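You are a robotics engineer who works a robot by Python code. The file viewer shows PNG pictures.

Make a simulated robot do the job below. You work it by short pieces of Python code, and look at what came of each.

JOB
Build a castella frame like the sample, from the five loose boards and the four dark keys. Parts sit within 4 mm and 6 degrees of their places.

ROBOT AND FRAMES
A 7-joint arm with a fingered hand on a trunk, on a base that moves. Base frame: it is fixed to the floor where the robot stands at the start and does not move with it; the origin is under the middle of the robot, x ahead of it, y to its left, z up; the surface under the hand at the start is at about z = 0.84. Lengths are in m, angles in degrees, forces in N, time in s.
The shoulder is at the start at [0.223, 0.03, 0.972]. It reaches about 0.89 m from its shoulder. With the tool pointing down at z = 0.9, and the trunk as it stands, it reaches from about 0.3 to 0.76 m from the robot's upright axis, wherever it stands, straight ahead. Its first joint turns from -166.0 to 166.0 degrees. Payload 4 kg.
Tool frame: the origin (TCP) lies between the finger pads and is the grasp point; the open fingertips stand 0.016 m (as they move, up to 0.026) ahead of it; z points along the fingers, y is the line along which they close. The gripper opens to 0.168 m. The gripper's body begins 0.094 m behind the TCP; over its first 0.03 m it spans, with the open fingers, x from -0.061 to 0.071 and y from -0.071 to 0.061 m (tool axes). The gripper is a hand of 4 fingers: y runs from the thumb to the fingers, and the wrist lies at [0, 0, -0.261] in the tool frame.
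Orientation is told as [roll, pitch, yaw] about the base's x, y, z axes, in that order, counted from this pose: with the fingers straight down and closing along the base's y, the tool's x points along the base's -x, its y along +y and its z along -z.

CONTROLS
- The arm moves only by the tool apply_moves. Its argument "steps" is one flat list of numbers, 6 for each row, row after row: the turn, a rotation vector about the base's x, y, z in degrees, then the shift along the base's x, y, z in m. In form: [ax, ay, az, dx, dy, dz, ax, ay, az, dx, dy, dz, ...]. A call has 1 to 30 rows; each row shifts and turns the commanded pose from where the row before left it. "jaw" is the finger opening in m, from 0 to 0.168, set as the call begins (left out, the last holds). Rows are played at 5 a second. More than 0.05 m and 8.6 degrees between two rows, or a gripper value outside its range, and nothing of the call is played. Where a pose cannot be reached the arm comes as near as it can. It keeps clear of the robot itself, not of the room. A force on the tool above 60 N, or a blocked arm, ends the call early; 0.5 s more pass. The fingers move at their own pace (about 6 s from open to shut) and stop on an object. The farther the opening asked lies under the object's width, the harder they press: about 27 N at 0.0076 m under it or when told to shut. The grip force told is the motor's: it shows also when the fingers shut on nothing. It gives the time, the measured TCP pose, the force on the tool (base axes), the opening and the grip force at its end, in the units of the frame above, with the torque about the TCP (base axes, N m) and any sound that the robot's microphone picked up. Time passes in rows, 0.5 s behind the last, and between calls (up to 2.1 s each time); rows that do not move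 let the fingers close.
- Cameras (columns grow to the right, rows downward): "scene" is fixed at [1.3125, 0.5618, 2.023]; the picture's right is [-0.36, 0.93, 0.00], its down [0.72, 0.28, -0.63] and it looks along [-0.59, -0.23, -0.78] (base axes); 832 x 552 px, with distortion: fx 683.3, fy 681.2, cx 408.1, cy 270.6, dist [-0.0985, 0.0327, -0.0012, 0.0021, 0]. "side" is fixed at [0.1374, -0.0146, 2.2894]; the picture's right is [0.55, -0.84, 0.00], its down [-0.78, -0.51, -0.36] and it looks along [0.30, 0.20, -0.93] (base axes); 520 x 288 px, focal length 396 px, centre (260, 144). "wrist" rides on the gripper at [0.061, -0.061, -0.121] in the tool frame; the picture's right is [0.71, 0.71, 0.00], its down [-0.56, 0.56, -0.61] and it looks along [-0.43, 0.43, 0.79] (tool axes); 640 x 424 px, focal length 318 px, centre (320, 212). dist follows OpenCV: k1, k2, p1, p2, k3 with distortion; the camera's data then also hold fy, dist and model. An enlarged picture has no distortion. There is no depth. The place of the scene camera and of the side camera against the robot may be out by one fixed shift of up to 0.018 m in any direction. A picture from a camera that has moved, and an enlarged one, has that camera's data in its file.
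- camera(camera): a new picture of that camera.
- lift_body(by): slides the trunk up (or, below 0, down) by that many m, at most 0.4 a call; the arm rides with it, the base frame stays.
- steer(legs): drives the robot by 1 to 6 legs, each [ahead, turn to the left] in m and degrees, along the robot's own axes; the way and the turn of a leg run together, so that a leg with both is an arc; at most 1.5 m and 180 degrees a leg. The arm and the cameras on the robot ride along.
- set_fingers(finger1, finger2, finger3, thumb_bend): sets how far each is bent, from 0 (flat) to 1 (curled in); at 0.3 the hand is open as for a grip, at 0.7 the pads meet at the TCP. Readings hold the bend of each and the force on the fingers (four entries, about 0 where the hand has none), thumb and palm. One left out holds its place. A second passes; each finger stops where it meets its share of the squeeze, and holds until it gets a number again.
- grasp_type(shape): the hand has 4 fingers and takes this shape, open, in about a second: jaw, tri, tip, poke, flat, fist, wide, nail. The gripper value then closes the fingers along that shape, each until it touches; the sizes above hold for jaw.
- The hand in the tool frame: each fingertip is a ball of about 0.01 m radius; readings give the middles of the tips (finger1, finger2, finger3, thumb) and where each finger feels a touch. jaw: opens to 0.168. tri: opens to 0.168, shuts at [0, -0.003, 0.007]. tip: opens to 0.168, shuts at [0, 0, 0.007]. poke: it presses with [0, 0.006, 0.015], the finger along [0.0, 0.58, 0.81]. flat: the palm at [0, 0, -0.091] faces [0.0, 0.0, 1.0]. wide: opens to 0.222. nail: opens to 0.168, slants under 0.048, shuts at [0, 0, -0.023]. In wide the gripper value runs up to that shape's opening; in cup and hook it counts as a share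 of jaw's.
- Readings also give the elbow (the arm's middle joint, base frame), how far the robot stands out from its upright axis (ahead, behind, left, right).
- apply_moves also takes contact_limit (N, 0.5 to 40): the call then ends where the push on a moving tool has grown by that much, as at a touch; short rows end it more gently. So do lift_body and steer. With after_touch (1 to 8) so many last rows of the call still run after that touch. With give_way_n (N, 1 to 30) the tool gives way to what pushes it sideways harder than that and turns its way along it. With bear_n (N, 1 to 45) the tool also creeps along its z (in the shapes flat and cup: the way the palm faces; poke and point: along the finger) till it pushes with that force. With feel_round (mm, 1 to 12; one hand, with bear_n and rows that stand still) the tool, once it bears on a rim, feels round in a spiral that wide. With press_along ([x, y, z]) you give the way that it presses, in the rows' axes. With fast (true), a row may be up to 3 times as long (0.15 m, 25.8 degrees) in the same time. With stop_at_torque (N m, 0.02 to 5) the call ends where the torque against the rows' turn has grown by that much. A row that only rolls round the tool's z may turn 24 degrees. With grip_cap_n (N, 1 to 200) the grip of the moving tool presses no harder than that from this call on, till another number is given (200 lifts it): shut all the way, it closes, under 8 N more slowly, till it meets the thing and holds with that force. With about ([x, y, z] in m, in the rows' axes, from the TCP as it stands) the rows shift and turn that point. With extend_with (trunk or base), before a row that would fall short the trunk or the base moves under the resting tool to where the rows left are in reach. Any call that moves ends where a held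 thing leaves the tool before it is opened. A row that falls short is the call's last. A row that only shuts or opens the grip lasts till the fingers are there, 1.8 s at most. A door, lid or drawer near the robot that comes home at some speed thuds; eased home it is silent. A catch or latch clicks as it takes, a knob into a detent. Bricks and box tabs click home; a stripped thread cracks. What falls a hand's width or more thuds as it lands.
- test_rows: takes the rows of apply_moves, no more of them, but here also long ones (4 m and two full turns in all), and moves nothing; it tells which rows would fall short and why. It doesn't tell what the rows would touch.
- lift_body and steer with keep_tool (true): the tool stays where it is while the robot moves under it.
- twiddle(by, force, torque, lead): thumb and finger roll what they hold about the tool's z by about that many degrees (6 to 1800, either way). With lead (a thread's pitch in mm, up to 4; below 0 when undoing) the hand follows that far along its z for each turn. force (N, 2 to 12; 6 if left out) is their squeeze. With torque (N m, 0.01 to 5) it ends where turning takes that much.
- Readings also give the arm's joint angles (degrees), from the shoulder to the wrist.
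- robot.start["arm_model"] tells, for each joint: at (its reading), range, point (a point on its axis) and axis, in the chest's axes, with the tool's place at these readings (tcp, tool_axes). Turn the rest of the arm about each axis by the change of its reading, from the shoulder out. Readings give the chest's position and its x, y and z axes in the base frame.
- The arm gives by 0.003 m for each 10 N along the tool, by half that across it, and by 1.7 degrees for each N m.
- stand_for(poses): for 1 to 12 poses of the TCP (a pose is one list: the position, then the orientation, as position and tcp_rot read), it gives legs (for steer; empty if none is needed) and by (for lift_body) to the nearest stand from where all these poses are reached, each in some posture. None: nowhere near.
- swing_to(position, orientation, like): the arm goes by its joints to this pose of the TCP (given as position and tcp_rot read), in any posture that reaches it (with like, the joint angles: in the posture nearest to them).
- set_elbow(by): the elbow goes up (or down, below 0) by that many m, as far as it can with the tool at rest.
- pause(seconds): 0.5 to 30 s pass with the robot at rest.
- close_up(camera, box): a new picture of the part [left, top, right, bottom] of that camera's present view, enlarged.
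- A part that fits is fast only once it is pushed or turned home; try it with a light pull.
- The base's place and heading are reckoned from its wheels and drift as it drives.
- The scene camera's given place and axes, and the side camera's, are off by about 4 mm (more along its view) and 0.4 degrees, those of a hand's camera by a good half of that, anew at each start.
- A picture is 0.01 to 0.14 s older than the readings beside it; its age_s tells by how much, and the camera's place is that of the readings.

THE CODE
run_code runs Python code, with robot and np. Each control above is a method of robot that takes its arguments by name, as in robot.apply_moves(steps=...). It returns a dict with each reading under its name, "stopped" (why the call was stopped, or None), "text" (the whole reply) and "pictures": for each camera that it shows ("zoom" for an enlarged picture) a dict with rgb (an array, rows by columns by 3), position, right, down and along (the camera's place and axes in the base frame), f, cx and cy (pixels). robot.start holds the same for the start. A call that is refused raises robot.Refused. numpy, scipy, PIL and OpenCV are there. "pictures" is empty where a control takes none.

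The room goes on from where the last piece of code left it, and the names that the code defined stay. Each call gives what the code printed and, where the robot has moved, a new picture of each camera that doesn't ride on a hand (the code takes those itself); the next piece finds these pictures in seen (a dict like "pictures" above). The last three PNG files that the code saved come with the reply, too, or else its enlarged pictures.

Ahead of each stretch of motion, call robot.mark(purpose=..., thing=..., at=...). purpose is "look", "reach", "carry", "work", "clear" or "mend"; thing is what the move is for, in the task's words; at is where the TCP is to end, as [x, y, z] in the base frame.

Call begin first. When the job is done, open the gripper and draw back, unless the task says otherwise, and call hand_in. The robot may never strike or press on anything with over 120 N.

Request:
begin()

```text
The code runs in /workdir/runs/start0.
clock: 0.0
position: [0.5019, 0.0937, 1.1011]
tcp_rot: [0.0, 0.0, 0.0]
wrist_force: [-0.5, -0.7, 0.4]
ft_torque: [0.01, 0.0, -0.02]
finger_gap: 0.1679
finger_force: 0.1
shape: jaw
bend: [0.3, 0.3, 0.3, 0.3]
finger forces: [0.1, 0.0, 0.0, 0.0, 0.0, 0.0]
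fingertips: [[0.093, 0.0003, 0.0069], [0.0003, 0.0934, 0.0068], [-0.0928, -0.0006, 0.0067], [-0.0003, -0.0924, 0.0068]]
joint angles: [-10.4, -2.7, -7.8, 95.6, 0.2, 92.2, -77.1]
elbow: [0.2241, 0.0285, 1.3172]
trunk travel left (down, up): [-0.536, 0.054]
robot x, y, heading: [-0.001, 0.0009, -0.1]
stands out: [0.606, 0.255, 0.267, 0.267]
chest position: [-0.0013, 0.0005, 1.0524]
chest axes: [[1.0, 0.0, 0.0], [0.0, 1.0, -0.0001], [0.0, 0.0001, 1.0]]
at 0 s; pictures: scene, side
```

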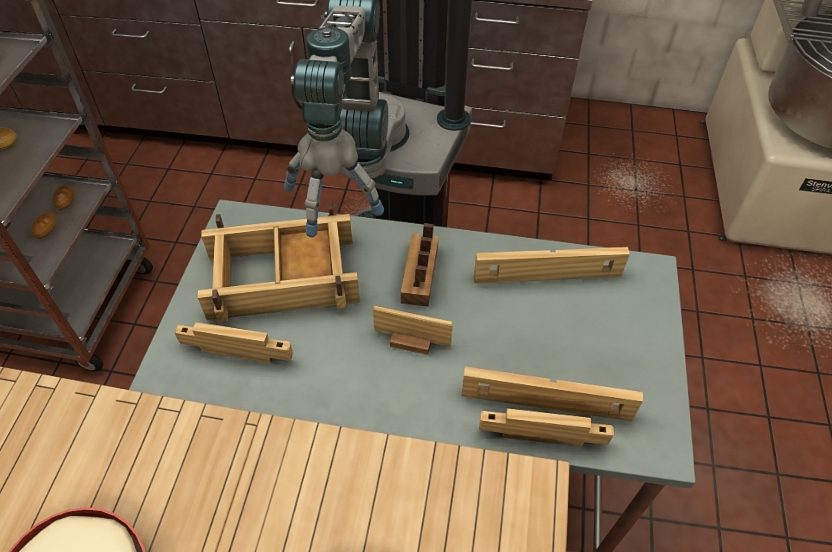

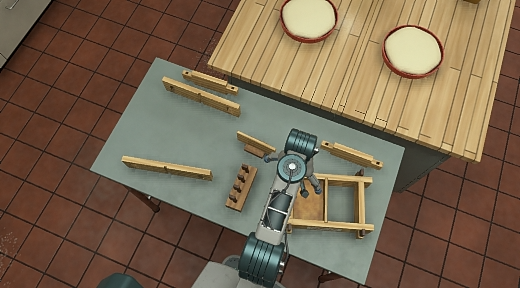

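```python
from PIL import Image
import json
print(robot.start.keys())
for k,v in robot.start.items():
    if k!='pictures': print(k, v)
for k,p in robot.start['pictures'].items():
    print(k,{a:b for a,b in p.items() if a!='rgb'})
def zoom(cam,box,name=None):
    r=robot.close_up(camera=cam,box=box)
    p=r['pictures']['zoom']
    if name: Image.fromarray(p['rgb']).save(name)
    return p
z1=zoom('scene',[185,195,375,330],'a.png')
print({a:b for a,b in z1.items() if a!='rgb'}, z1['rgb'].shape)
z2=zoom('scene',[355,215,495,365],'b.png')
z3=zoom('scene',[450,350,660,460],'c.png')
```

```text
dict_keys(['stopped', 'text', 'clock', 'position', 'tcp_rot', 'wrist_force', 'ft_torque', 'finger_gap', 'finger_force', 'shape', 'bend', 'finger forces', 'fingertips', 'joint angles', 'elbow', 'trunk travel left (down, up)', 'robot x, y, heading', 'stands out', 'chest position', 'chest axes', 'pictures', 'arm_model'])
stopped None
text clock: 0.0
position: [0.5019, 0.0937, 1.1011]
tcp_rot: [0.0, 0.0, 0.0]
wrist_force: [-0.5, -0.7, 0.4]
ft_torque: [0.01, 0.0, -0.02]
finger_gap: 0.1679
finger_force: 0.1
shape: jaw
bend: [0.3, 0.3, 0.3, 0.3]
finger forces: [0.1, 0.0, 0.0, 0.0, 0.0, 0.0]
fingertips: [[0.093, 0.0003, 0.0069], [0.0003, 0.0934, 0.0068], [-0.0928, -0.0006, 0.0067], [-0.0003, -0.0924, 0.0068]]
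joint angles: [-10.4, -2.7, -7.8, 95.6, 0.2, 92.2, -77.1]
elbow: [0.2241, 0.0285, 1.3172]
trunk travel left (down, up): [-0.536, 0.054]
robot x, y, heading: [-0.001, 0.0009, -0.1]
stands out: [0.606, 0.255, 0.267, 0.267]
chest position: [-0.0013, 0.0005, 1.0524]
chest axes: [[1.0, 0.0, 0.0], [0.0, 1.0, -0.0001], [0.0, 0.0001, 1.0]]
clock 0.0
position [0.5019, 0.0937, 1.1011]
tcp_rot [0.0, 0.0, 0.0]
wrist_force [-0.5, -0.7, 0.4]
ft_torque [0.01, 0.0, -0.02]
finger_gap 0.1679
finger_force 0.1
shape jaw
bend [0.3, 0.3, 0.3, 0.3]
finger forces [0.1, 0.0, 0.0, 0.0, 0.0, 0.0]
fingertips [[0.093, 0.0003, 0.0069], [0.0003, 0.0934, 0.0068], [-0.0928, -0.0006, 0.0067], [-0.0003, -0.0924, 0.0068]]
joint angles [-10.4, -2.7, -7.8, 95.6, 0.2, 92.2, -77.1]
elbow [0.2241, 0.0285, 1.3172]
trunk travel left (down, up) [-0.536, 0.054]
robot x, y, heading [-0.001, 0.0009, -0.1]
stands out [0.606, 0.255, 0.267, 0.267]
chest position [-0.0013, 0.0005, 1.0524]
chest axes [[1.0, 0.0, 0.0], [0.0, 1.0, -0.0001], [0.0, 0.0001, 1.0]]
arm_model {'at': [-10.44, -2.68, -7.78, 95.57, 0.18, 92.21, -77.06], 'range': [[-164.0, 164.0], [-135.0, 135.0], [-84.0, 118.0], [2.0, 147.0], [-84.0, 84.0], [-115.0, 115.0], [-172.0, 172.0]], 'point': [[0.06, -0.0001, -0.1597], [0.2232, 0.03, -0.0797], [0.2232, 0.03, 0.0001], [0.2234, 0.03, 0.2648], [0.4279, 0.0776, 0.3089], [0.5008, 0.0944, 0.3118], [0.5008, 0.0944, 0.2418]], 'axis': [[0.0, 0.0001, -1.0], [0.0, 0.0001, -1.0], [-0.227, 0.9739, 0.0001], [-0.227, 0.9739, 0.0001], [0.0375, 0.0088, -0.9993], [-0.2239, 0.9746, 0.0002], [0.0, 0.0002, -1.0]], 'slides': [False, False, False, False, False, False, False], 'tcp': [0.5008, 0.0944, 0.051], 'tool_axes': [[-1.0, 0.0, 0.0], [0.0, 1.0, 0.0002], [0.0, 0.0002, -1.0]]}
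scene {'position': array([1.3125, 0.5618, 2.023 ]), 'right': array([-0.3598,  0.933 ,  0.    ]), 'down': array([ 0.7231,  0.2789, -0.6319]), 'along': array([-0.5896, -0.2274, -0.775 ]), 'f': 683.3, 'cx': 408.1, 'cy': 270.6, 'fy': 681.2, 'dist': array([-0.0985,  0.0327, -0.0012,  0.0021,  0.    ]), 'model': 'radial', 'age_s': 0.052}
wrist {'position': array([0.4402, 0.0347, 1.2226]), 'right': array([-7.068e-01,  7.074e-01,  3.000e-04]), 'down': array([0.5585, 0.5578, 0.6139]), 'along': array([ 0.4342,  0.434 , -0.7894]), 'f': 317.5, 'cx': 320.0, 'cy': 212.0, 'age_s': 0.026}
side {'position': array([ 0.1374, -0.0146,  2.2894]), 'right': array([ 0.5484, -0.8362,  0.    ]), 'down': array([-0.781 , -0.5122, -0.3574]), 'along': array([ 0.2989,  0.196 , -0.934 ]), 'f': 395.6, 'cx': 260.0, 'cy': 144.0, 'age_s': 0.035}
{'position': array([1.3125, 0.5618, 2.023 ]), 'right': array([-0.3598,  0.933 ,  0.    ]), 'down': array([ 0.7231,  0.2789, -0.6319]), 'along': array([-0.5896, -0.2274, -0.775 ]), 'f': 2741.9, 'cx': 936.2, 'cy': 307.7, 'age_s': 0.052} (550, 832, 3)
at 0 s; pictures: a.png, b.png, c.png
```

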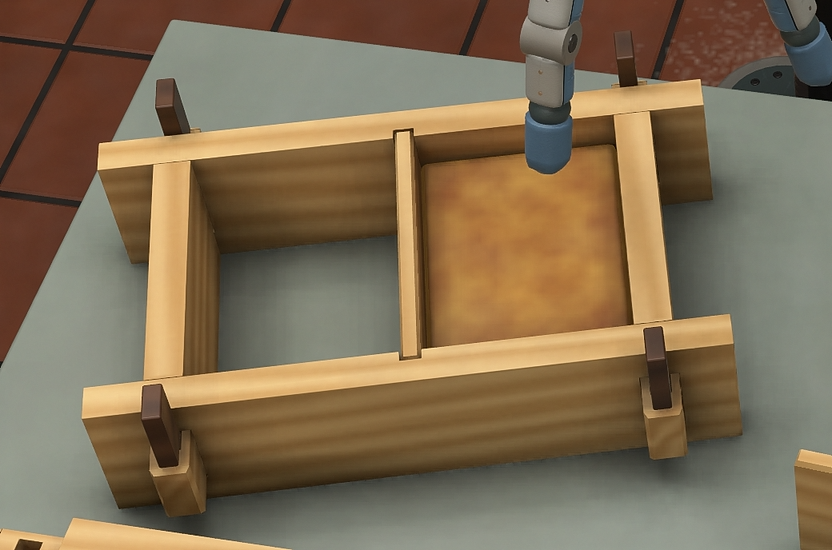

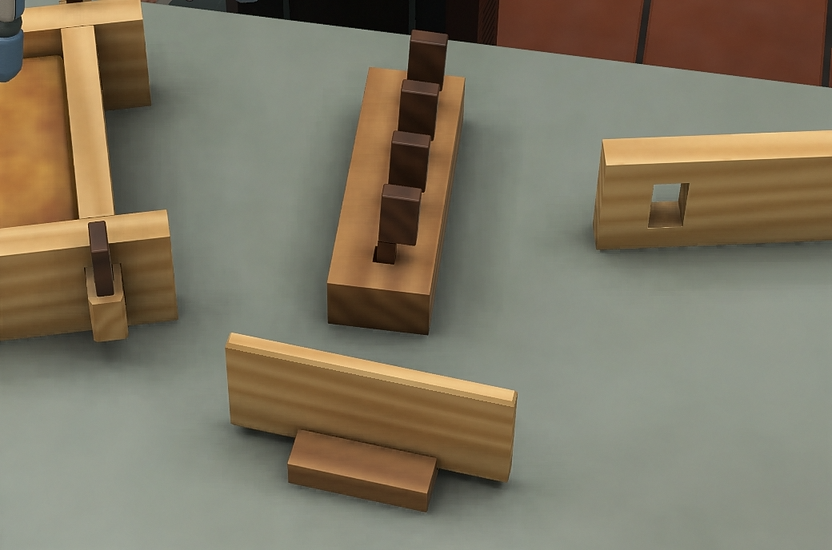

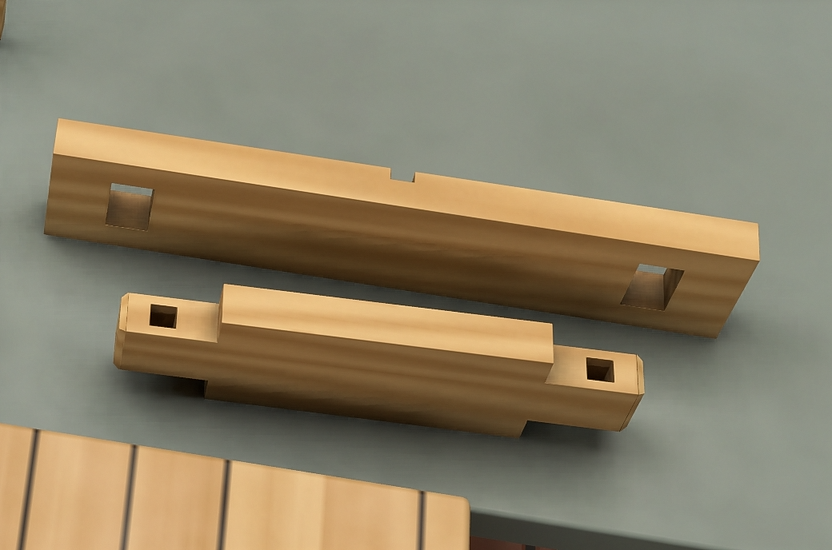

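```python
z4=zoom('scene',[465,215,645,315],'a.png')
z5=zoom('scene',[165,290,305,380],'b.png')
w0=robot.camera(camera='wrist')['pictures']['wrist']
Image.fromarray(w0['rgb']).resize((1280,848),Image.LANCZOS).save('c.png')
```

```text
at 0 s; pictures: a.png, b.png, c.png
```

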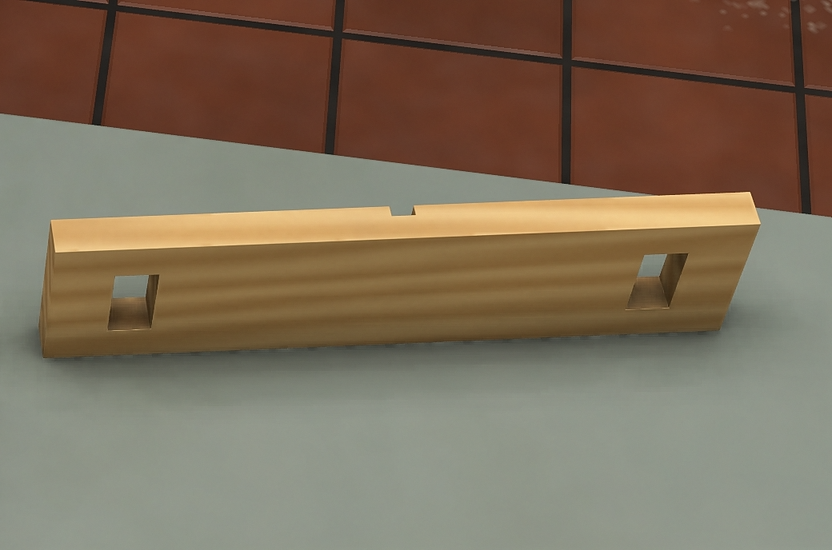

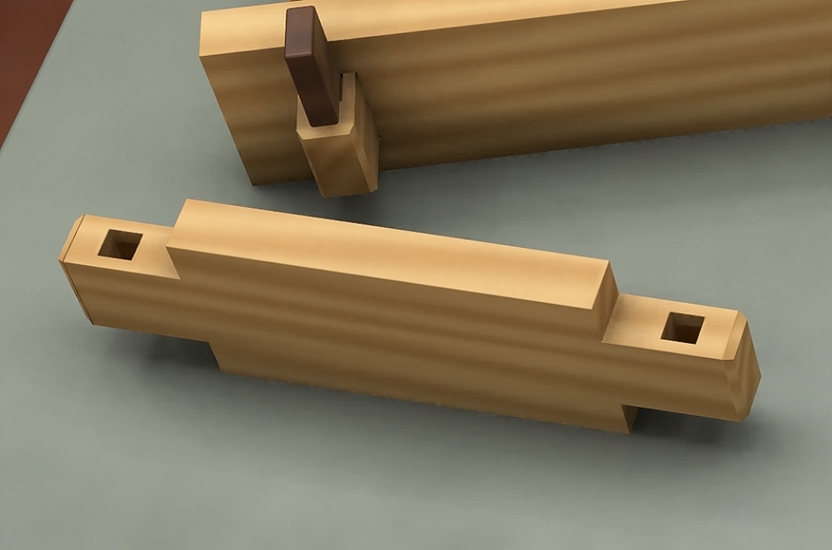

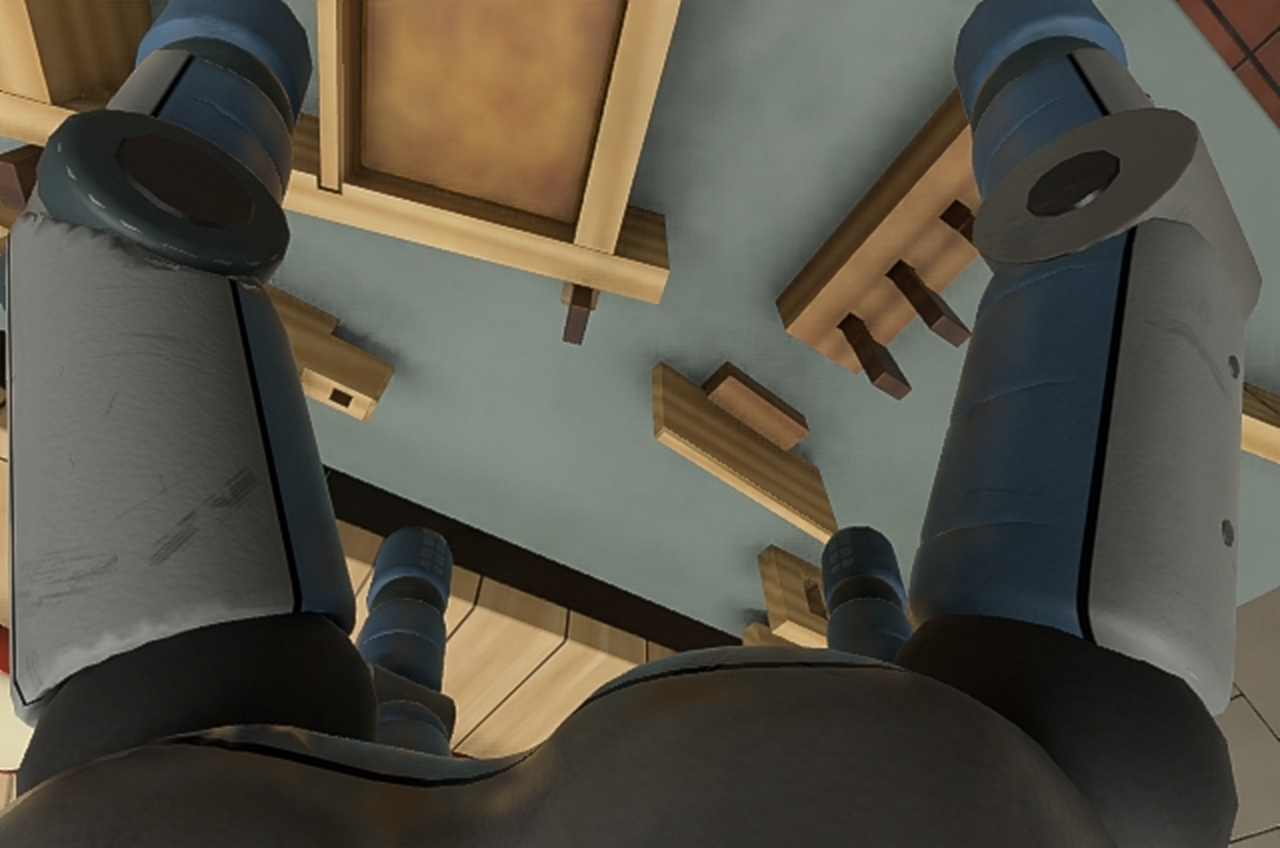

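```python
s1=zoom('side',[150,55,260,125],'a.png')
s2=zoom('side',[112,135,232,200],'b.png')
s3=zoom('side',[200,125,310,215],'c.png')
print(s1['rgb'].shape,s1['f'])
```

```text
(288, 520, 3) 1627.8
at 0 s; pictures: a.png, b.png, c.png
```

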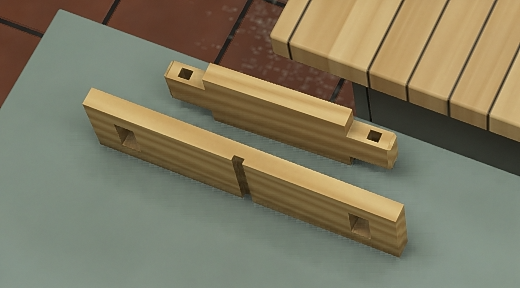

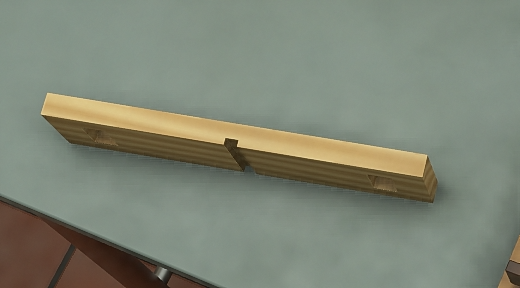

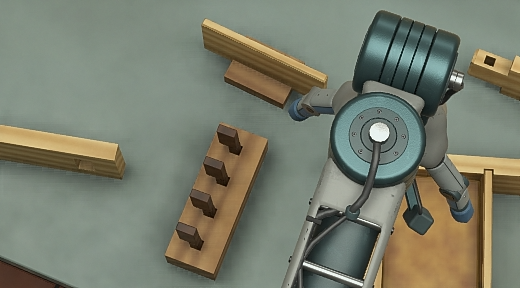

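```python
np.set_printoptions(precision=4,suppress=True,linewidth=150)
def ray(p,u,v):
    d=np.array(p['right'])*(u-p['cx'])/p['f']+np.array(p['down'])*(v-p['cy'])/p.get('fy',p['f'])+np.array(p['along'])
    return np.array(p['position']),d/np.linalg.norm(d)
def onz(p,u,v,z):
    o,d=ray(p,u,v); return o+d*(z-o[2])/d[2]
def proj(p,X):
    X=np.asarray(X,float)-p['position']
    z=X@p['along']
    return np.stack([p['cx']+p['f']*(X@p['right'])/z,p['cy']+p.get('fy',p['f'])*(X@p['down'])/z],-1)
def tri(*obs):
    A=np.zeros((3,3));b=np.zeros(3)
    for p,u,v in obs:
        o,d=ray(p,u,v);M=np.eye(3)-np.outer(d,d);A+=M;b+=M@o
    X=np.linalg.solve(A,b)
    return X,[round(float(np.linalg.norm(np.cross(X-ray(*o)[0],ray(*o)[1]))),4) for o in obs]
# far long board top corners
print(tri((z3,59,118),(s1,404,205)))
print(tri((z3,53,154),(s1,404,205)))
print(tri((z3,59,118),(s1,398,225)))
print(tri((z3,757,223),(s1,82,104)))
print(tri((z3,759,261),(s1,91,87)))
print('near')
print(tri((z4,50,220),(s2,423,177)))
print(tri((z4,55,252),(s2,427,155)))
print(tri((z4,751,192),(s2,41,114)))
print(tri((z4,760,224),(s2,48,93)))
print('bottom', tri((z4,39,326),(s2,433,202)))
for z in (0.84,):
  print(onz(z4,43,358,z),onz(z4,719,329,z),onz(z3,45,233,z),onz(z3,716,337,z))
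```

```text
(array([0.6618, 0.4221, 0.9359]), [0.0015, 0.0015])
(array([0.6697, 0.4256, 0.9178]), [0.001, 0.001])
(array([0.6495, 0.4205, 0.9162]), [0.0005, 0.0005])
(array([0.5881, 0.7444, 0.9204]), [0.0005, 0.0005])
(array([0.6077, 0.7485, 0.9203]), [0.0007, 0.0007])
near
(array([0.3764, 0.357 , 0.9211]), [0.0014, 0.0014])
(array([0.3938, 0.3652, 0.9209]), [0.0017, 0.0017])
(array([0.2443, 0.6577, 0.9235]), [0.0004, 0.0004])
(array([0.2619, 0.6651, 0.9229]), [0.0005, 0.0005])
bottom (array([0.3765, 0.3578, 0.8426]), [0.0014, 0.0014])
[0.3933 0.3638 0.84  ] [0.258 0.665 0.84 ] [0.6696 0.4254 0.84  ] [0.606  0.7483 0.84  ]
at 0 s; pictures: none, as the robot has not moved
```

```python
import cv2
def ray(p,u,v):
    x=(u-p['cx'])/p['f'];y=(v-p['cy'])/p.get('fy',p['f'])
    if 'dist' in p:
        x,y=cv2.undistortPoints(np.array([[[x,y]]],float),np.eye(3),np.array(p['dist'])).ravel()
    d=np.array(p['right'])*x+np.array(p['down'])*y+np.array(p['along'])
    return np.array(p['position']),d/np.linalg.norm(d)
S0=robot.start['pictures']['scene'];D0=robot.start['pictures']['side']
for uv in [(219,200),(676,256),(694,483),(131,388)]: print('table',onz(S0,*uv,0.84))
for uv in [(156,58),(91,168),(366,285),(405,148)]: print('table side',onz(D0,*uv,0.84))
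print('bench',tri((z3,468,497),(s1,270,37)))
for uv in [(552,180),(465,170),(290,147),(110,128)]: print('cab floor',onz(S0,*uv,0))
print('E1',[onz(z5,*uv,0.92) for uv in [(187,199),(166,246),(609,260),(591,309)]])
print('E2',[onz(z3,*uv,0.92) for uv in [(224,284),(221,322),(552,323),(553,362)]])
a=zoom('scene',[270,0,600,240],'a.png')
b=zoom('side',[80,170,400,288],'b.png')
c=zoom('side',[280,125,400,245],'c.png')
```

```text
table [ 0.3704 -0.3015  0.84  ]
table [0.1504 0.7745 0.84  ]
table [0.6923 0.8783 0.84  ]
table [ 0.8948 -0.1923  0.84  ]
table side [0.6867 0.8777 0.84  ]
table side [0.1636 0.7773 0.84  ]
table side [ 0.3661 -0.3022  0.84  ]
table side [ 0.898  -0.1934  0.84  ]
bench (array([0.758 , 0.6491, 0.8967]), [0.0001, 0.0001])
cab floor [-0.9205  0.3645  0.    ]
cab floor [-0.8443 -0.0048  0.    ]
cab floor [-0.7084 -0.7898  0.    ]
cab floor [-0.5326 -1.666   0.    ]
E1 [array([ 0.7488, -0.1074,  0.92  ]), array([ 0.7679, -0.1035,  0.92  ]), array([0.7193, 0.0382, 0.92  ]), array([0.7388, 0.0421, 0.92  ])]
E2 [array([0.7085, 0.5198, 0.92  ]), array([0.7275, 0.5238, 0.92  ]), array([0.6737, 0.6648, 0.92  ]), array([0.6927, 0.669 , 0.92  ])]
at 0 s; pictures: a.png, b.png, c.png
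```

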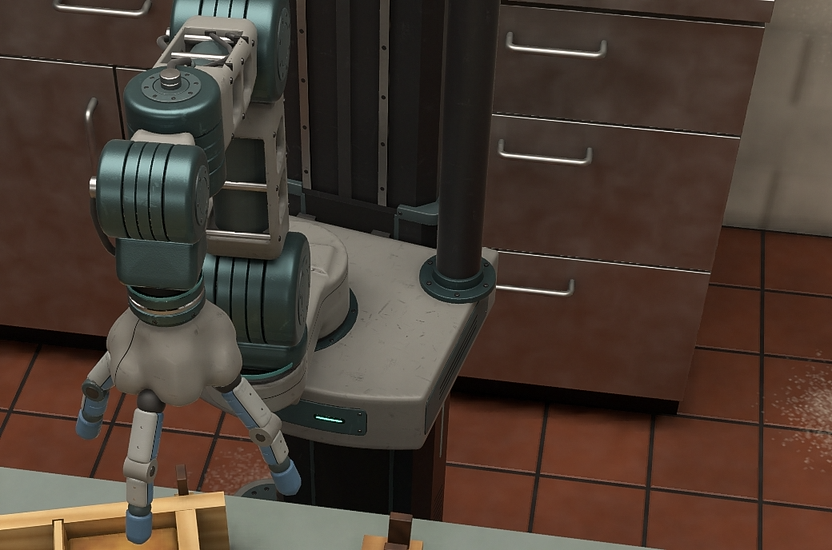

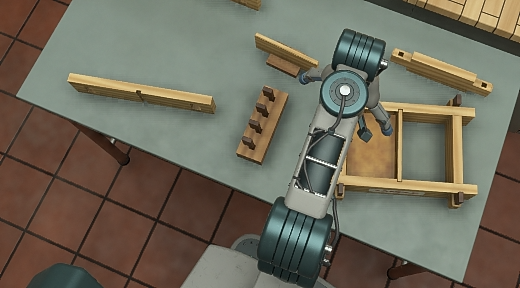

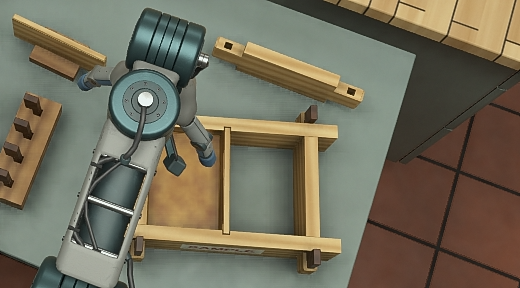

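```python
def projd(p,X):
    X=np.asarray(X,float)-p['position'];z=X@p['along'];x=X@p['right']/z;y=X@p['down']/z
    if 'dist' in p:
        k1,k2,p1,p2,k3=p['dist'];r2=x*x+y*y;s=1+k1*r2+k2*r2*r2
        x,y=x*s+2*p1*x*y+p2*(r2+2*x*x),y*s+p1*(r2+2*y*y)+2*p2*x*y
    return np.stack([p['cx']+p['f']*x,p['cy']+p.get('fy',p['f'])*y],-1)
def zat(cam,X,k=6,name=None,base=None):
    p=base or {'scene':S0,'side':D0}[cam];H,W=p['rgb'].shape[:2]
    u,v=projd(p,X);w=W/k/2;h=H/k/2
    u=min(max(u,w),W-w);v=min(max(v,h),H-h)
    q=zoom(cam,[int(round(u-w)),int(round(v-h)),int(round(u+w)),int(round(v+h))],name);q['cam']=cam
    return q
def show(p,name,box=None,s=2):
    im=Image.fromarray(p['rgb'] if isinstance(p,dict) else p)
    if box: im=im.crop(box)
    im.resize((int(im.width*s),int(im.height*s)),Image.BICUBIC).save(name)
k1=zat('scene',onz(S0,421,262,0.89));show(k1,'a.png',(250,0,600,550),2)
k2=zat('side',onz(S0,421,262,0.89));show(k2,'b.png',(120,0,400,288),3)
k3=zoom('wrist',[385,90,505,210]);show(k3,'c.png',None,1.5)
```

```text
at 0 s; pictures: a.png, b.png, c.png
```

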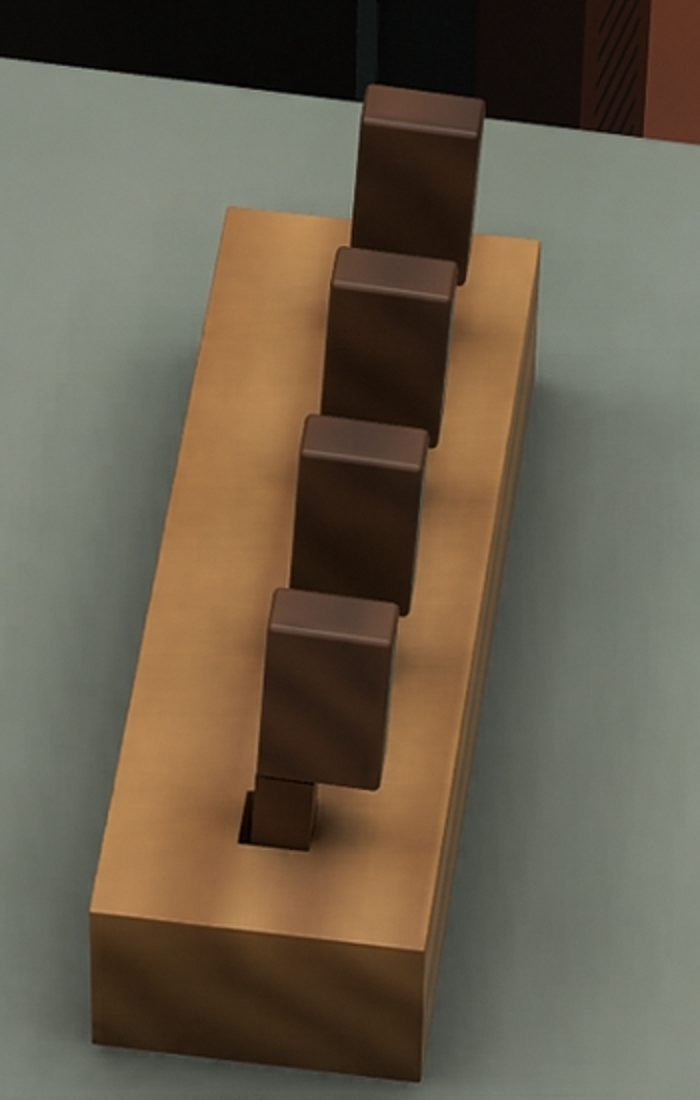

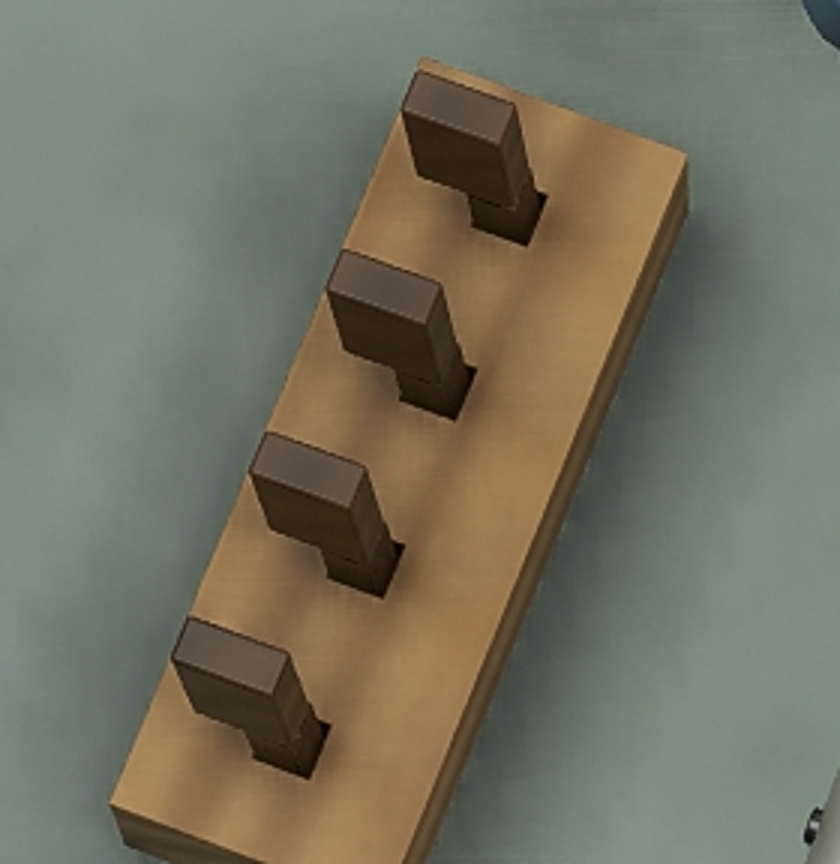

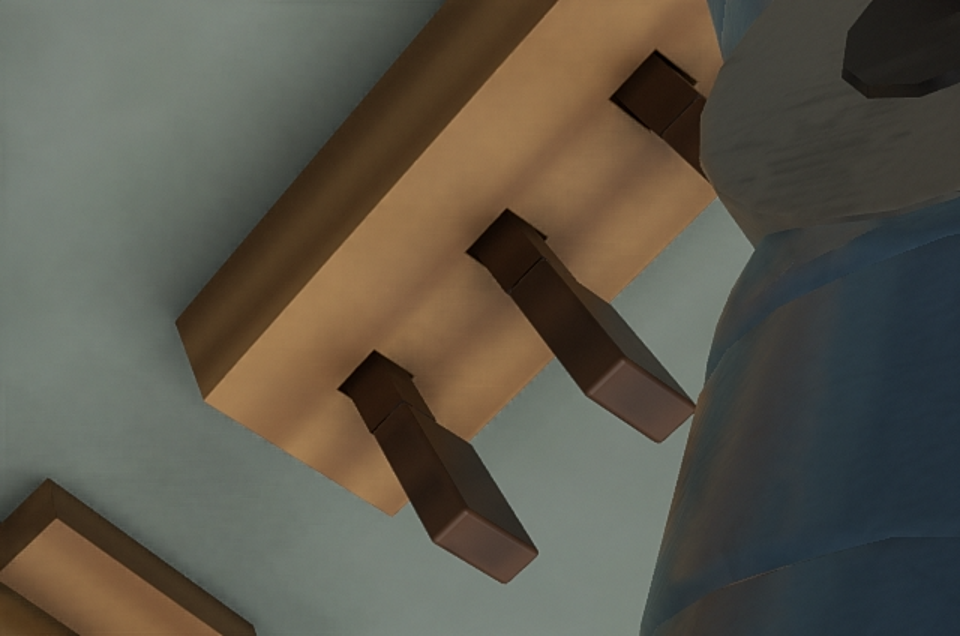

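```python
q1=zat('scene',onz(S0,250,300,0.89));show(q1,'a.png',(80,140,480,550),2.5)
q2=zat('scene',onz(S0,320,285,0.89));show(q2,'b.png',(150,150,720,480),2.5)
q3=zat('side',onz(D0,345,222,0.89));q4=zat('side',onz(D0,345,180,0.89))
show(np.vstack([q4['rgb'],q3['rgb']]),'c.png',None,2.2)
```

```text
at 0 s; pictures: a.png, b.png, c.png
```

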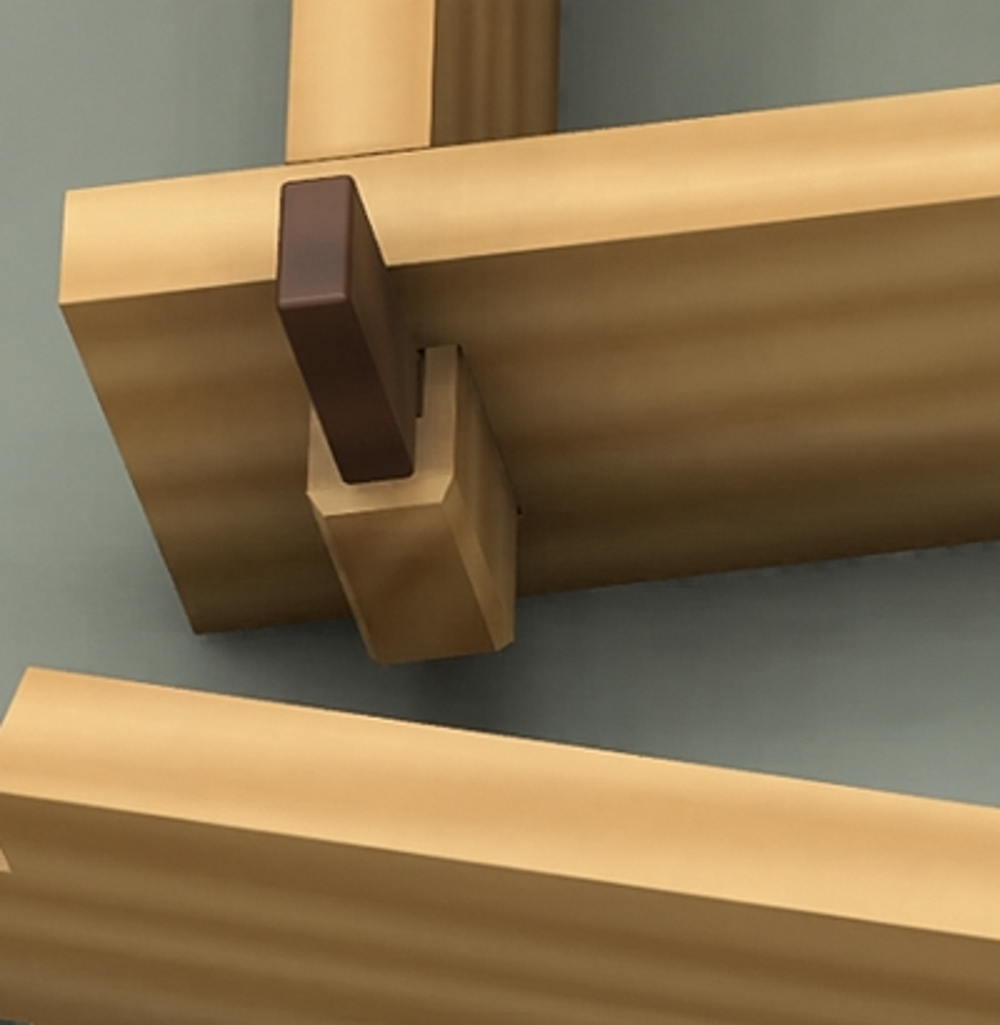

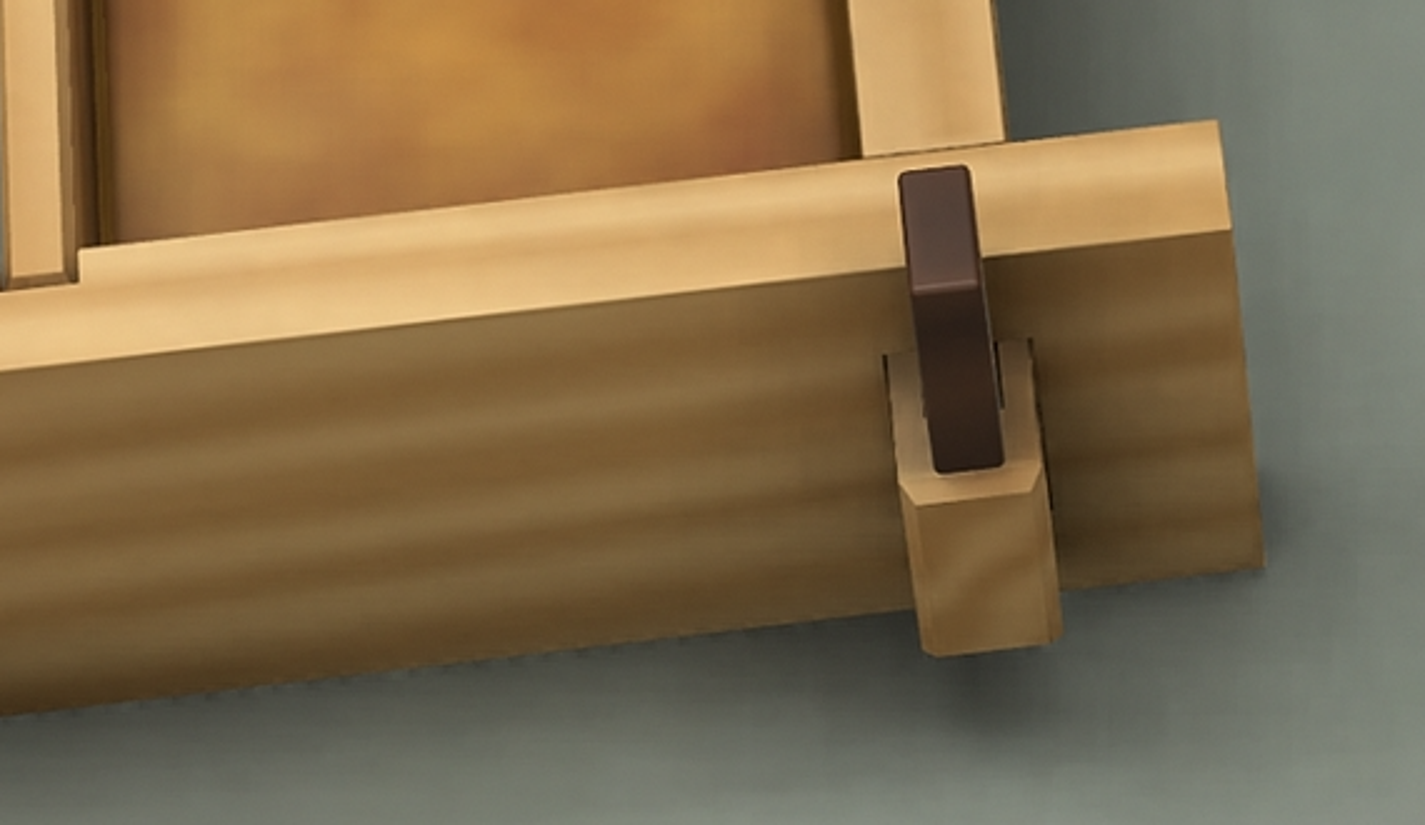

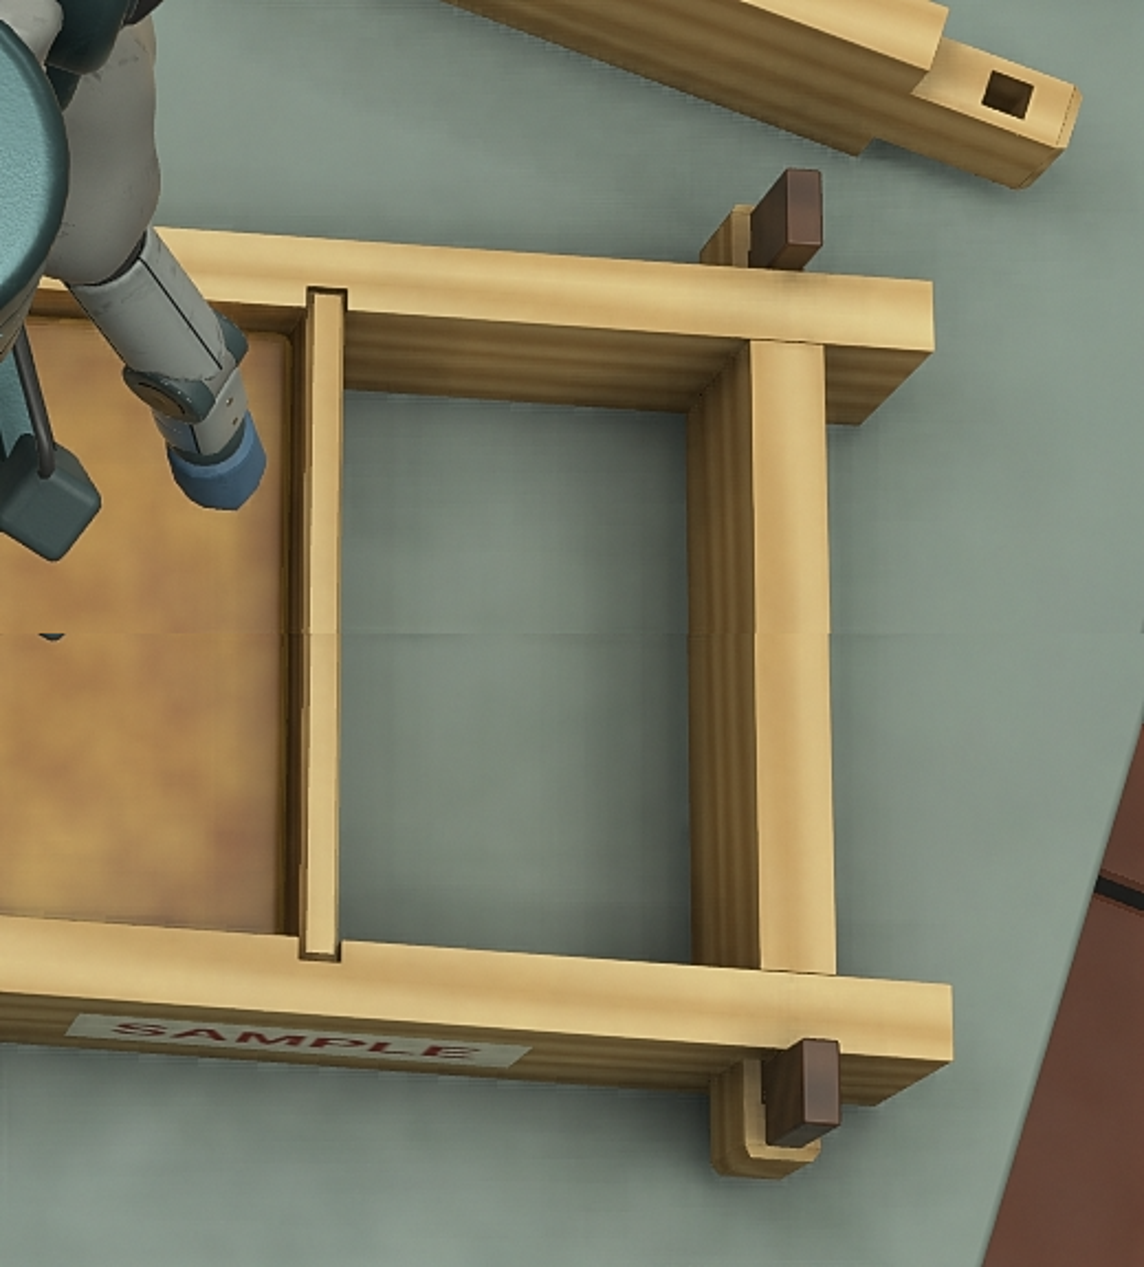

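```python
from scipy.spatial.transform import Rotation as Rot
from scipy.optimize import least_squares
from scipy.ndimage import map_coordinates, gaussian_filter
DM=dict(Ll=0.33,T=0.02,H=0.08,m=0.125,mw=0.022,mz0=0.02,mz1=0.06,gw=0.011,gd=0.006,
 Le=0.149,Te=0.02,tl=0.045,tz0=0.021,tz1=0.059,h0=0.019,h1=0.031,hw=0.011,
 Ld=0.16,Td=0.01,Hd=0.08,dc=0.0015,
 Rl=0.17,Rw=0.055,Rh=0.035,Rp=0.04,Rhx=0.011,Rhy=0.012,
 kw=0.02,kt=0.009,kh=0.05,ks=0.010,kl=0.045)
def rect(a,b,c,d): return [(a,b),(b,c),(c,d),(d,a)]
def boxe(x0,x1,y0,y1,z0,z1,bottom=True):
    E=rect((x0,y0,z1),(x1,y0,z1),(x1,y1,z1),(x0,y1,z1))
    if bottom: E+=rect((x0,y0,z0),(x1,y0,z0),(x1,y1,z0),(x0,y1,z0))
    return E+[((x,y,z0),(x,y,z1)) for x in (x0,x1) for y in (y0,y1)]
def model(kind,D):
    g=type('g',(),D)
    if kind=='L':  # groove on +y
        a=g.Ll/2;t=g.T/2;w=g.gw/2;H=g.H
        P=[(-a,-t),(a,-t),(a,t),(w,t),(w,t-g.gd),(-w,t-g.gd),(-w,t),(-a,t)]
        E=[((*P[i],H),(*P[(i+1)%8],H)) for i in range(8)]+[((*P[i],0),(*P[i],H)) for i in (0,1,2,3,6,7)]
        E+=[((*P[i],0),(*P[(i+1)%8],0)) for i in (0,1,2,6,7)]
        for s in (-1,1):
            E+=boxe(s*g.m-g.mw/2,s*g.m+g.mw/2,-t,t,g.mz0,g.mz1)
        i=g.m-g.mw/2;o=g.m+g.mw/2
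        B=[(-w,w,-t,t-g.gd,0,H)]
        for s in (-1,1):
            for x0,x1,z0,z1 in [(w,i,0,H),(o,a,0,H),(i-.001,o+.001,0,g.mz0),(i-.001,o+.001,g.mz1,H)]:
                B.append((min(s*x0,s*x1),max(s*x0,s*x1),-t,t,z0,z1))
    if kind=='E':
        a=g.Le/2;t=g.Te/2;H=g.H
        E=rect((-a,-t,H),(a,-t,H),(a,t,H),(-a,t,H))+rect((-a,-t,0),(a,-t,0),(a,t,0),(-a,t,0))
        for s in (-1,1):
            b=s*(a+g.tl)
            for y in (-t,t):
                E+=[((s*a,y,0),(s*a,y,g.tz0)),((s*a,y,g.tz1),(s*a,y,H)),((s*a,y,g.tz0),(b,y,g.tz0)),((s*a,y,g.tz1),(b,y,g.tz1))]
            E+=[((s*a,-t,g.tz1),(s*a,t,g.tz1))]
            E+=rect((s*(a+g.h0),-g.hw/2,g.tz1),(s*(a+g.h1),-g.hw/2,g.tz1),(s*(a+g.h1),g.hw/2,g.tz1),(s*(a+g.h0),g.hw/2,g.tz1))
        B=[(-a,a,-t,t,0,H),(-a-g.tl-.003,a+g.tl+.003,-t,t,g.tz0,g.tz1)]
    if kind=='D':
        a=g.Ld/2;t=g.Td/2;H=g.Hd
        E=boxe(-a,a,-t,t,0,H);B=[(-a,a,-t,t,0,H)]
    if kind=='R':
        a=g.Rl/2;t=g.Rw/2;H=g.Rh
        E=boxe(-a,a,-t,t,0,H);B=[(-a,a,-t,t,0,H)]
        for k in (-1.5,-.5,.5,1.5):
            x=k*g.Rp;E+=rect((x-g.Rhx/2,-g.Rhy/2,H),(x+g.Rhx/2,-g.Rhy/2,H),(x+g.Rhx/2,g.Rhy/2,H),(x-g.Rhx/2,g.Rhy/2,H))
    if kind=='K': # origin: middle of head's top; overhang to +x
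        a=g.kw/2;t=g.kt/2
        E=boxe(-a,a,-t,t,-g.kh,0)+[((x,y,-g.kh-0.012),(x,y,-g.kh)) for x in (-a,-a+g.ks) for y in (-t,t)]
        B=[(-a,a,-t,t,-g.kh,0),(-a,-a+g.ks,-t,t,-g.kh-g.kl,-g.kh+.001)]
    return np.array(E,float),np.array(B,float)
# pose: [x,y,z,yaw,roll(local x),pitch(local y)] degrees
def RM(q): return Rot.from_euler('xyz',[q[4],q[5],q[3]],degrees=True).as_matrix()
def W(q,X): return np.asarray(X,float)@RM(q).T+np.asarray(q[:3])
CC={'scene':np.zeros(6),'side':np.zeros(6),'wrist':np.zeros(6)}
def cor(p,cc=None):
    c=(cc or CC)[p['cam']]
    A=np.array([p['right'],p['down'],p['along']]).T
    U,_,Vt=np.linalg.svd(A);A=U@Vt
    pos=p['position']+A@c[:3];A=A@Rot.from_rotvec(c[3:],degrees=True).as_matrix()
    return dict(p,position=pos,right=A[:,0],down=A[:,1],along=A[:,2])
def visible(X,o,objs,D):
    vis=np.ones(len(X),bool)
    for kind,q in objs.values():
        R=RM(q);Xl=(X-q[:3])@R;ol=(o-q[:3])@R;d=ol-Xl;d/=np.linalg.norm(d,axis=1)[:,None];d[np.abs(d)<1e-9]=1e-9
        for b in model(kind,D)[1]:
            lo=b[0::2]+1e-4;hi=b[1::2]-1e-4
            t0=(lo-Xl)/d;t1=(hi-Xl)/d
            tn=np.minimum(t0,t1).max(1);tf=np.maximum(t0,t1).min(1)
            vis&=~((tn<tf)&(tf>0))
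    return vis
def samples(p,name,objs,D,step=5):
    kind,q=objs[name];E,_=model(kind,D);pc=cor(p);Hh,Ww=p['rgb'].shape[:2]
    A=W(q,E[:,0]);B=W(q,E[:,1]);a=proj(pc,A);b=proj(pc,B)
    I=[];Tt=[]
    for i in range(len(E)):
        if min((A[i]-pc['position'])@pc['along'],(B[i]-pc['position'])@pc['along'])<0.01: continue
        L=np.linalg.norm(b[i]-a[i])
        if L<7: continue
        n=min(max(1,int((L-6)/step)),150);t=(3+(np.arange(n)+.5)*(L-6)/n)/L
        I+=[i]*n;Tt+=list(t)
    I=np.array(I,int);Tt=np.array(Tt)
    X=A[I]+(B[I]-A[I])*Tt[:,None];uv=proj(pc,X)
    ok=(uv[:,0]>8)&(uv[:,0]<Ww-8)&(uv[:,1]>8)&(uv[:,1]<Hh-8)
    ok&=visible(X,pc['position'],objs,D)
    if 'mask' in p: ok&=~p['mask'][np.clip(uv[:,1].astype(int),0,Hh-1),np.clip(uv[:,0].astype(int),0,Ww-1)]
    d=(b-a)[I];d/=np.linalg.norm(d,axis=1)[:,None]
    return I[ok],Tt[ok],uv[ok],d[ok]
def findedge(p,uv,d,r,thr=3.0):
    if 'sm' not in p: p['sm']=gaussian_filter(p['rgb'].astype(np.float32),(0.7,0.7,0))
    n=np.stack([-d[:,1],d[:,0]],1);s=np.arange(-r-1,r+1.01,0.5);tt=np.arange(-2,2.1,1)
    P=uv[:,None,None,:]+n[:,None,None,:]*s[None,:,None,None]+d[:,None,None,:]*tt[None,None,:,None]-0.5
    V=np.stack([map_coordinates(p['sm'][...,c],[P[...,1],P[...,0]],order=1,mode='nearest').mean(2) for c in range(3)],-1)
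    G=np.linalg.norm(V[:,2:]-V[:,:-2],axis=-1);s=s[1:-1]
    pk=np.zeros_like(G,bool);pk[:,1:-1]=(G[:,1:-1]>=G[:,2:])&(G[:,1:-1]>=G[:,:-2])
    sc=np.where(pk,np.sqrt(G)*np.exp(-0.5*(s/(0.8*r))**2),0);k=np.clip(sc.argmax(1),1,len(s)-2);j=np.arange(len(k))
    g0,g1,g2=G[j,k-1],G[j,k],G[j,k+1]
    off=s[k]+0.5*np.clip(0.5*(g0-g2)/np.minimum(g0-2*g1+g2,-1e-6),-1,1)
    return uv+n*off[:,None],n,(sc.max(1)>0)&(g1>thr),g1
def fit(pics,objs,free,dims=(),cams=(),rs=(8,5,3,2),D=None,prior=None,verbose=True,thr=5):
    D=D or DM
    for r in rs:
        M=[]
        for p in pics:
            for name in free:
                I,Tt,uv,d=samples(p,name,objs,D)
                if len(I)<2: continue
                e,n,ok,g=findedge(p,uv,d,r*(0.6 if p['cam']=='side' and r>3 else 1),thr)
                if ok.sum(): M.append((p,name,I[ok],Tt[ok],e[ok],n[ok],np.minimum(1,g[ok]/20)))
        x0=np.concatenate([[objs[n][1][i]*(1000 if i<3 else 1) for n in free for i in free[n]],[D[k]*1000 for k in dims]]+[CC[c]*[1e3,1e3,1e3,1,1,1] for c in cams])
        def un(x):
            k=0;Q={}
            for n in free:
                q=np.array(objs[n][1],float)
                for i in free[n]: q[i]=x[k]/(1000 if i<3 else 1);k+=1
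                Q[n]=q
            D2=dict(D)
            for d_ in dims: D2[d_]=x[k]/1000;k+=1
            C=dict(CC)
            for c in cams: C[c]=x[k:k+6]/[1e3,1e3,1e3,1,1,1];k+=6
            if 'zt' in dims:
                for n in Q:
                    if 2 not in free[n]: Q[n][2]=D2['zt']
            return Q,D2,C
        def res(x,raw=False):
            Q,D2,C=un(x);out=[];Es={k:model(k,D2)[0] for k in set(objs[n][0] for n in free)};pcs={id(p):cor(p,C) for p in pics}
            for p,name,I,Tt,e,n,w in M:
                E=Es[objs[name][0]];X=W(Q[name],E[I,0]+(E[I,1]-E[I,0])*Tt[:,None])
                out.append(((proj(pcs[id(p)],X)-e)*n).sum(1)*(1 if raw else w))
            if raw: return out
            o=np.concatenate(out);c=max(0.5,r/4);o=np.sign(o)*c*np.sqrt(np.log1p((o/c)**2))
            return np.concatenate([o,0.02*(x-x0)]+([prior(Q,D2,C)] if prior else []))
        so=least_squares(res,x0,max_nfev=15,diff_step=None)
        Q,D2,C=un(so.x)
        for n in Q: objs[n]=(objs[n][0],Q[n])
        D.update(D2);CC.update(C)
    if verbose:
        rr=res(so.x,True)
        for n in free:
            st={}
            for m_,o in zip(M,rr):
                if m_[1]==n: st.setdefault(m_[0]['cam'],[]).extend(o)
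            print(n,objs[n][1],{c:(len(o),round(float(np.median(np.abs(o))),2)) for c,o in st.items()})
        if dims: print({k:round(D[k]*1000,2) for k in dims})
        for c in cams: print(c,CC[c])
    return so
def overlay(p,objs,names=None,s=2,box=None):
    im=cv2.resize(p['rgb'],None,fx=s,fy=s,interpolation=cv2.INTER_CUBIC)
    for n in names or objs:
        I,Tt,uv,d=samples(p,n,objs,DM,step=3)
        for u,v in uv: cv2.circle(im,(int(u*s*8-4),int(v*s*8-4)),8,(255,0,255),-1,cv2.LINE_AA,3)
    if box: im=im[int(box[1]*s):int(box[3]*s),int(box[0]*s):int(box[2]*s)]
    return im
def sv(im,name): Image.fromarray(im).save(name)
for p in (z1,z2,z3,z4,z5): p['cam']='scene'
for p in (s1,s2,s3): p['cam']='side'
def pose2(a,b,z=0.84):
    a=np.array(a);b=np.array(b);c=(a+b)/2
    return np.array([c[0],c[1],z,np.degrees(np.arctan2(b[1]-a[1],b[0]-a[0])),0,0])
def mid(p,a,b,z=0.92): return (onz(p,*a,z)+onz(p,*b,z))/2
O={}
O['L1']=('L',pose2(mid(z3,(59,118),(53,154)),mid(z3,(757,223),(759,261))))
O['L2']=('L',pose2(mid(z4,(50,220),(55,252)),mid(z4,(751,192),(760,224))))
O['E1']=('E',pose2(mid(z5,(187,199),(166,246)),mid(z5,(609,260),(591,309))))
O['E2']=('E',pose2(mid(z3,(224,284),(221,322)),mid(z3,(552,323),(553,362))))
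O['SL1']=('L',pose2(mid(z1,(84,388),(82,418)),mid(z1,(731,314),(733,344))))
O['SL2']=('L',pose2(mid(z1,(701,80),(704,107)),mid(z1,(99,143),(97,170))))
O['SE1']=('E',pose2(mid(z1,(154,164),(190,161)),mid(z1,(144,380),(183,376))))
O['SE2']=('E',pose2(mid(z1,(613,115),(649,111)),mid(z1,(634,324),(671,320))))
O['D']=('D',pose2(mid(z2,(229,333),(225,346)),mid(z2,(517,391),(515,404))))
O['R']=('R',pose2(mid(z2,(369,68),(465,77),.875),mid(z2,(328,284),(431,294),.875)))
for n in O: print(n,O[n][1])
PICS=[]
for n in ['L1','L2','E1','E2','SL1','SL2']:
    for s in (-1,1):
        X=W(O[n][1],[s*(0.085 if 'L' in n else 0.05),0,0.04])
        PICS+=[zat('scene',X),zat('side',X)]
for n in ['D','R']:
    X=W(O[n][1],[0,0,0.04]);PICS+=[zat('scene',X),zat('side',X)]
sv(overlay(z3,O,s=1.5),'a.png');sv(overlay(z2,O,s=1.5),'b.png');sv(overlay(s1,O,s=2),'c.png')
```

```text
L1 [  0.6298   0.5846   0.84   101.1362   0.       0.    ]
L2 [  0.3177   0.5104   0.84   114.0712   0.       0.    ]
E1 [  0.7437  -0.0326   0.84   101.3915   0.       0.    ]
E2 [  0.7006   0.5944   0.84   103.49     0.       0.    ]
SL1 [  0.6053   0.0018   0.84   119.4634   0.       0.    ]
SL2 [  0.4577  -0.0815   0.84   -60.6751   0.       0.    ]
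SE1 [ 0.5927 -0.1485  0.84   29.4471  0.      0.    ]
SE2 [ 0.4699  0.0681  0.84   29.3665  0.      0.    ]
D [ 0.5776  0.2876  0.84   97.2695  0.      0.    ]
R [ 0.4101  0.2425  0.84   12.8741  0.      0.    ]
at 0 s; pictures: a.png, b.png, c.png
```

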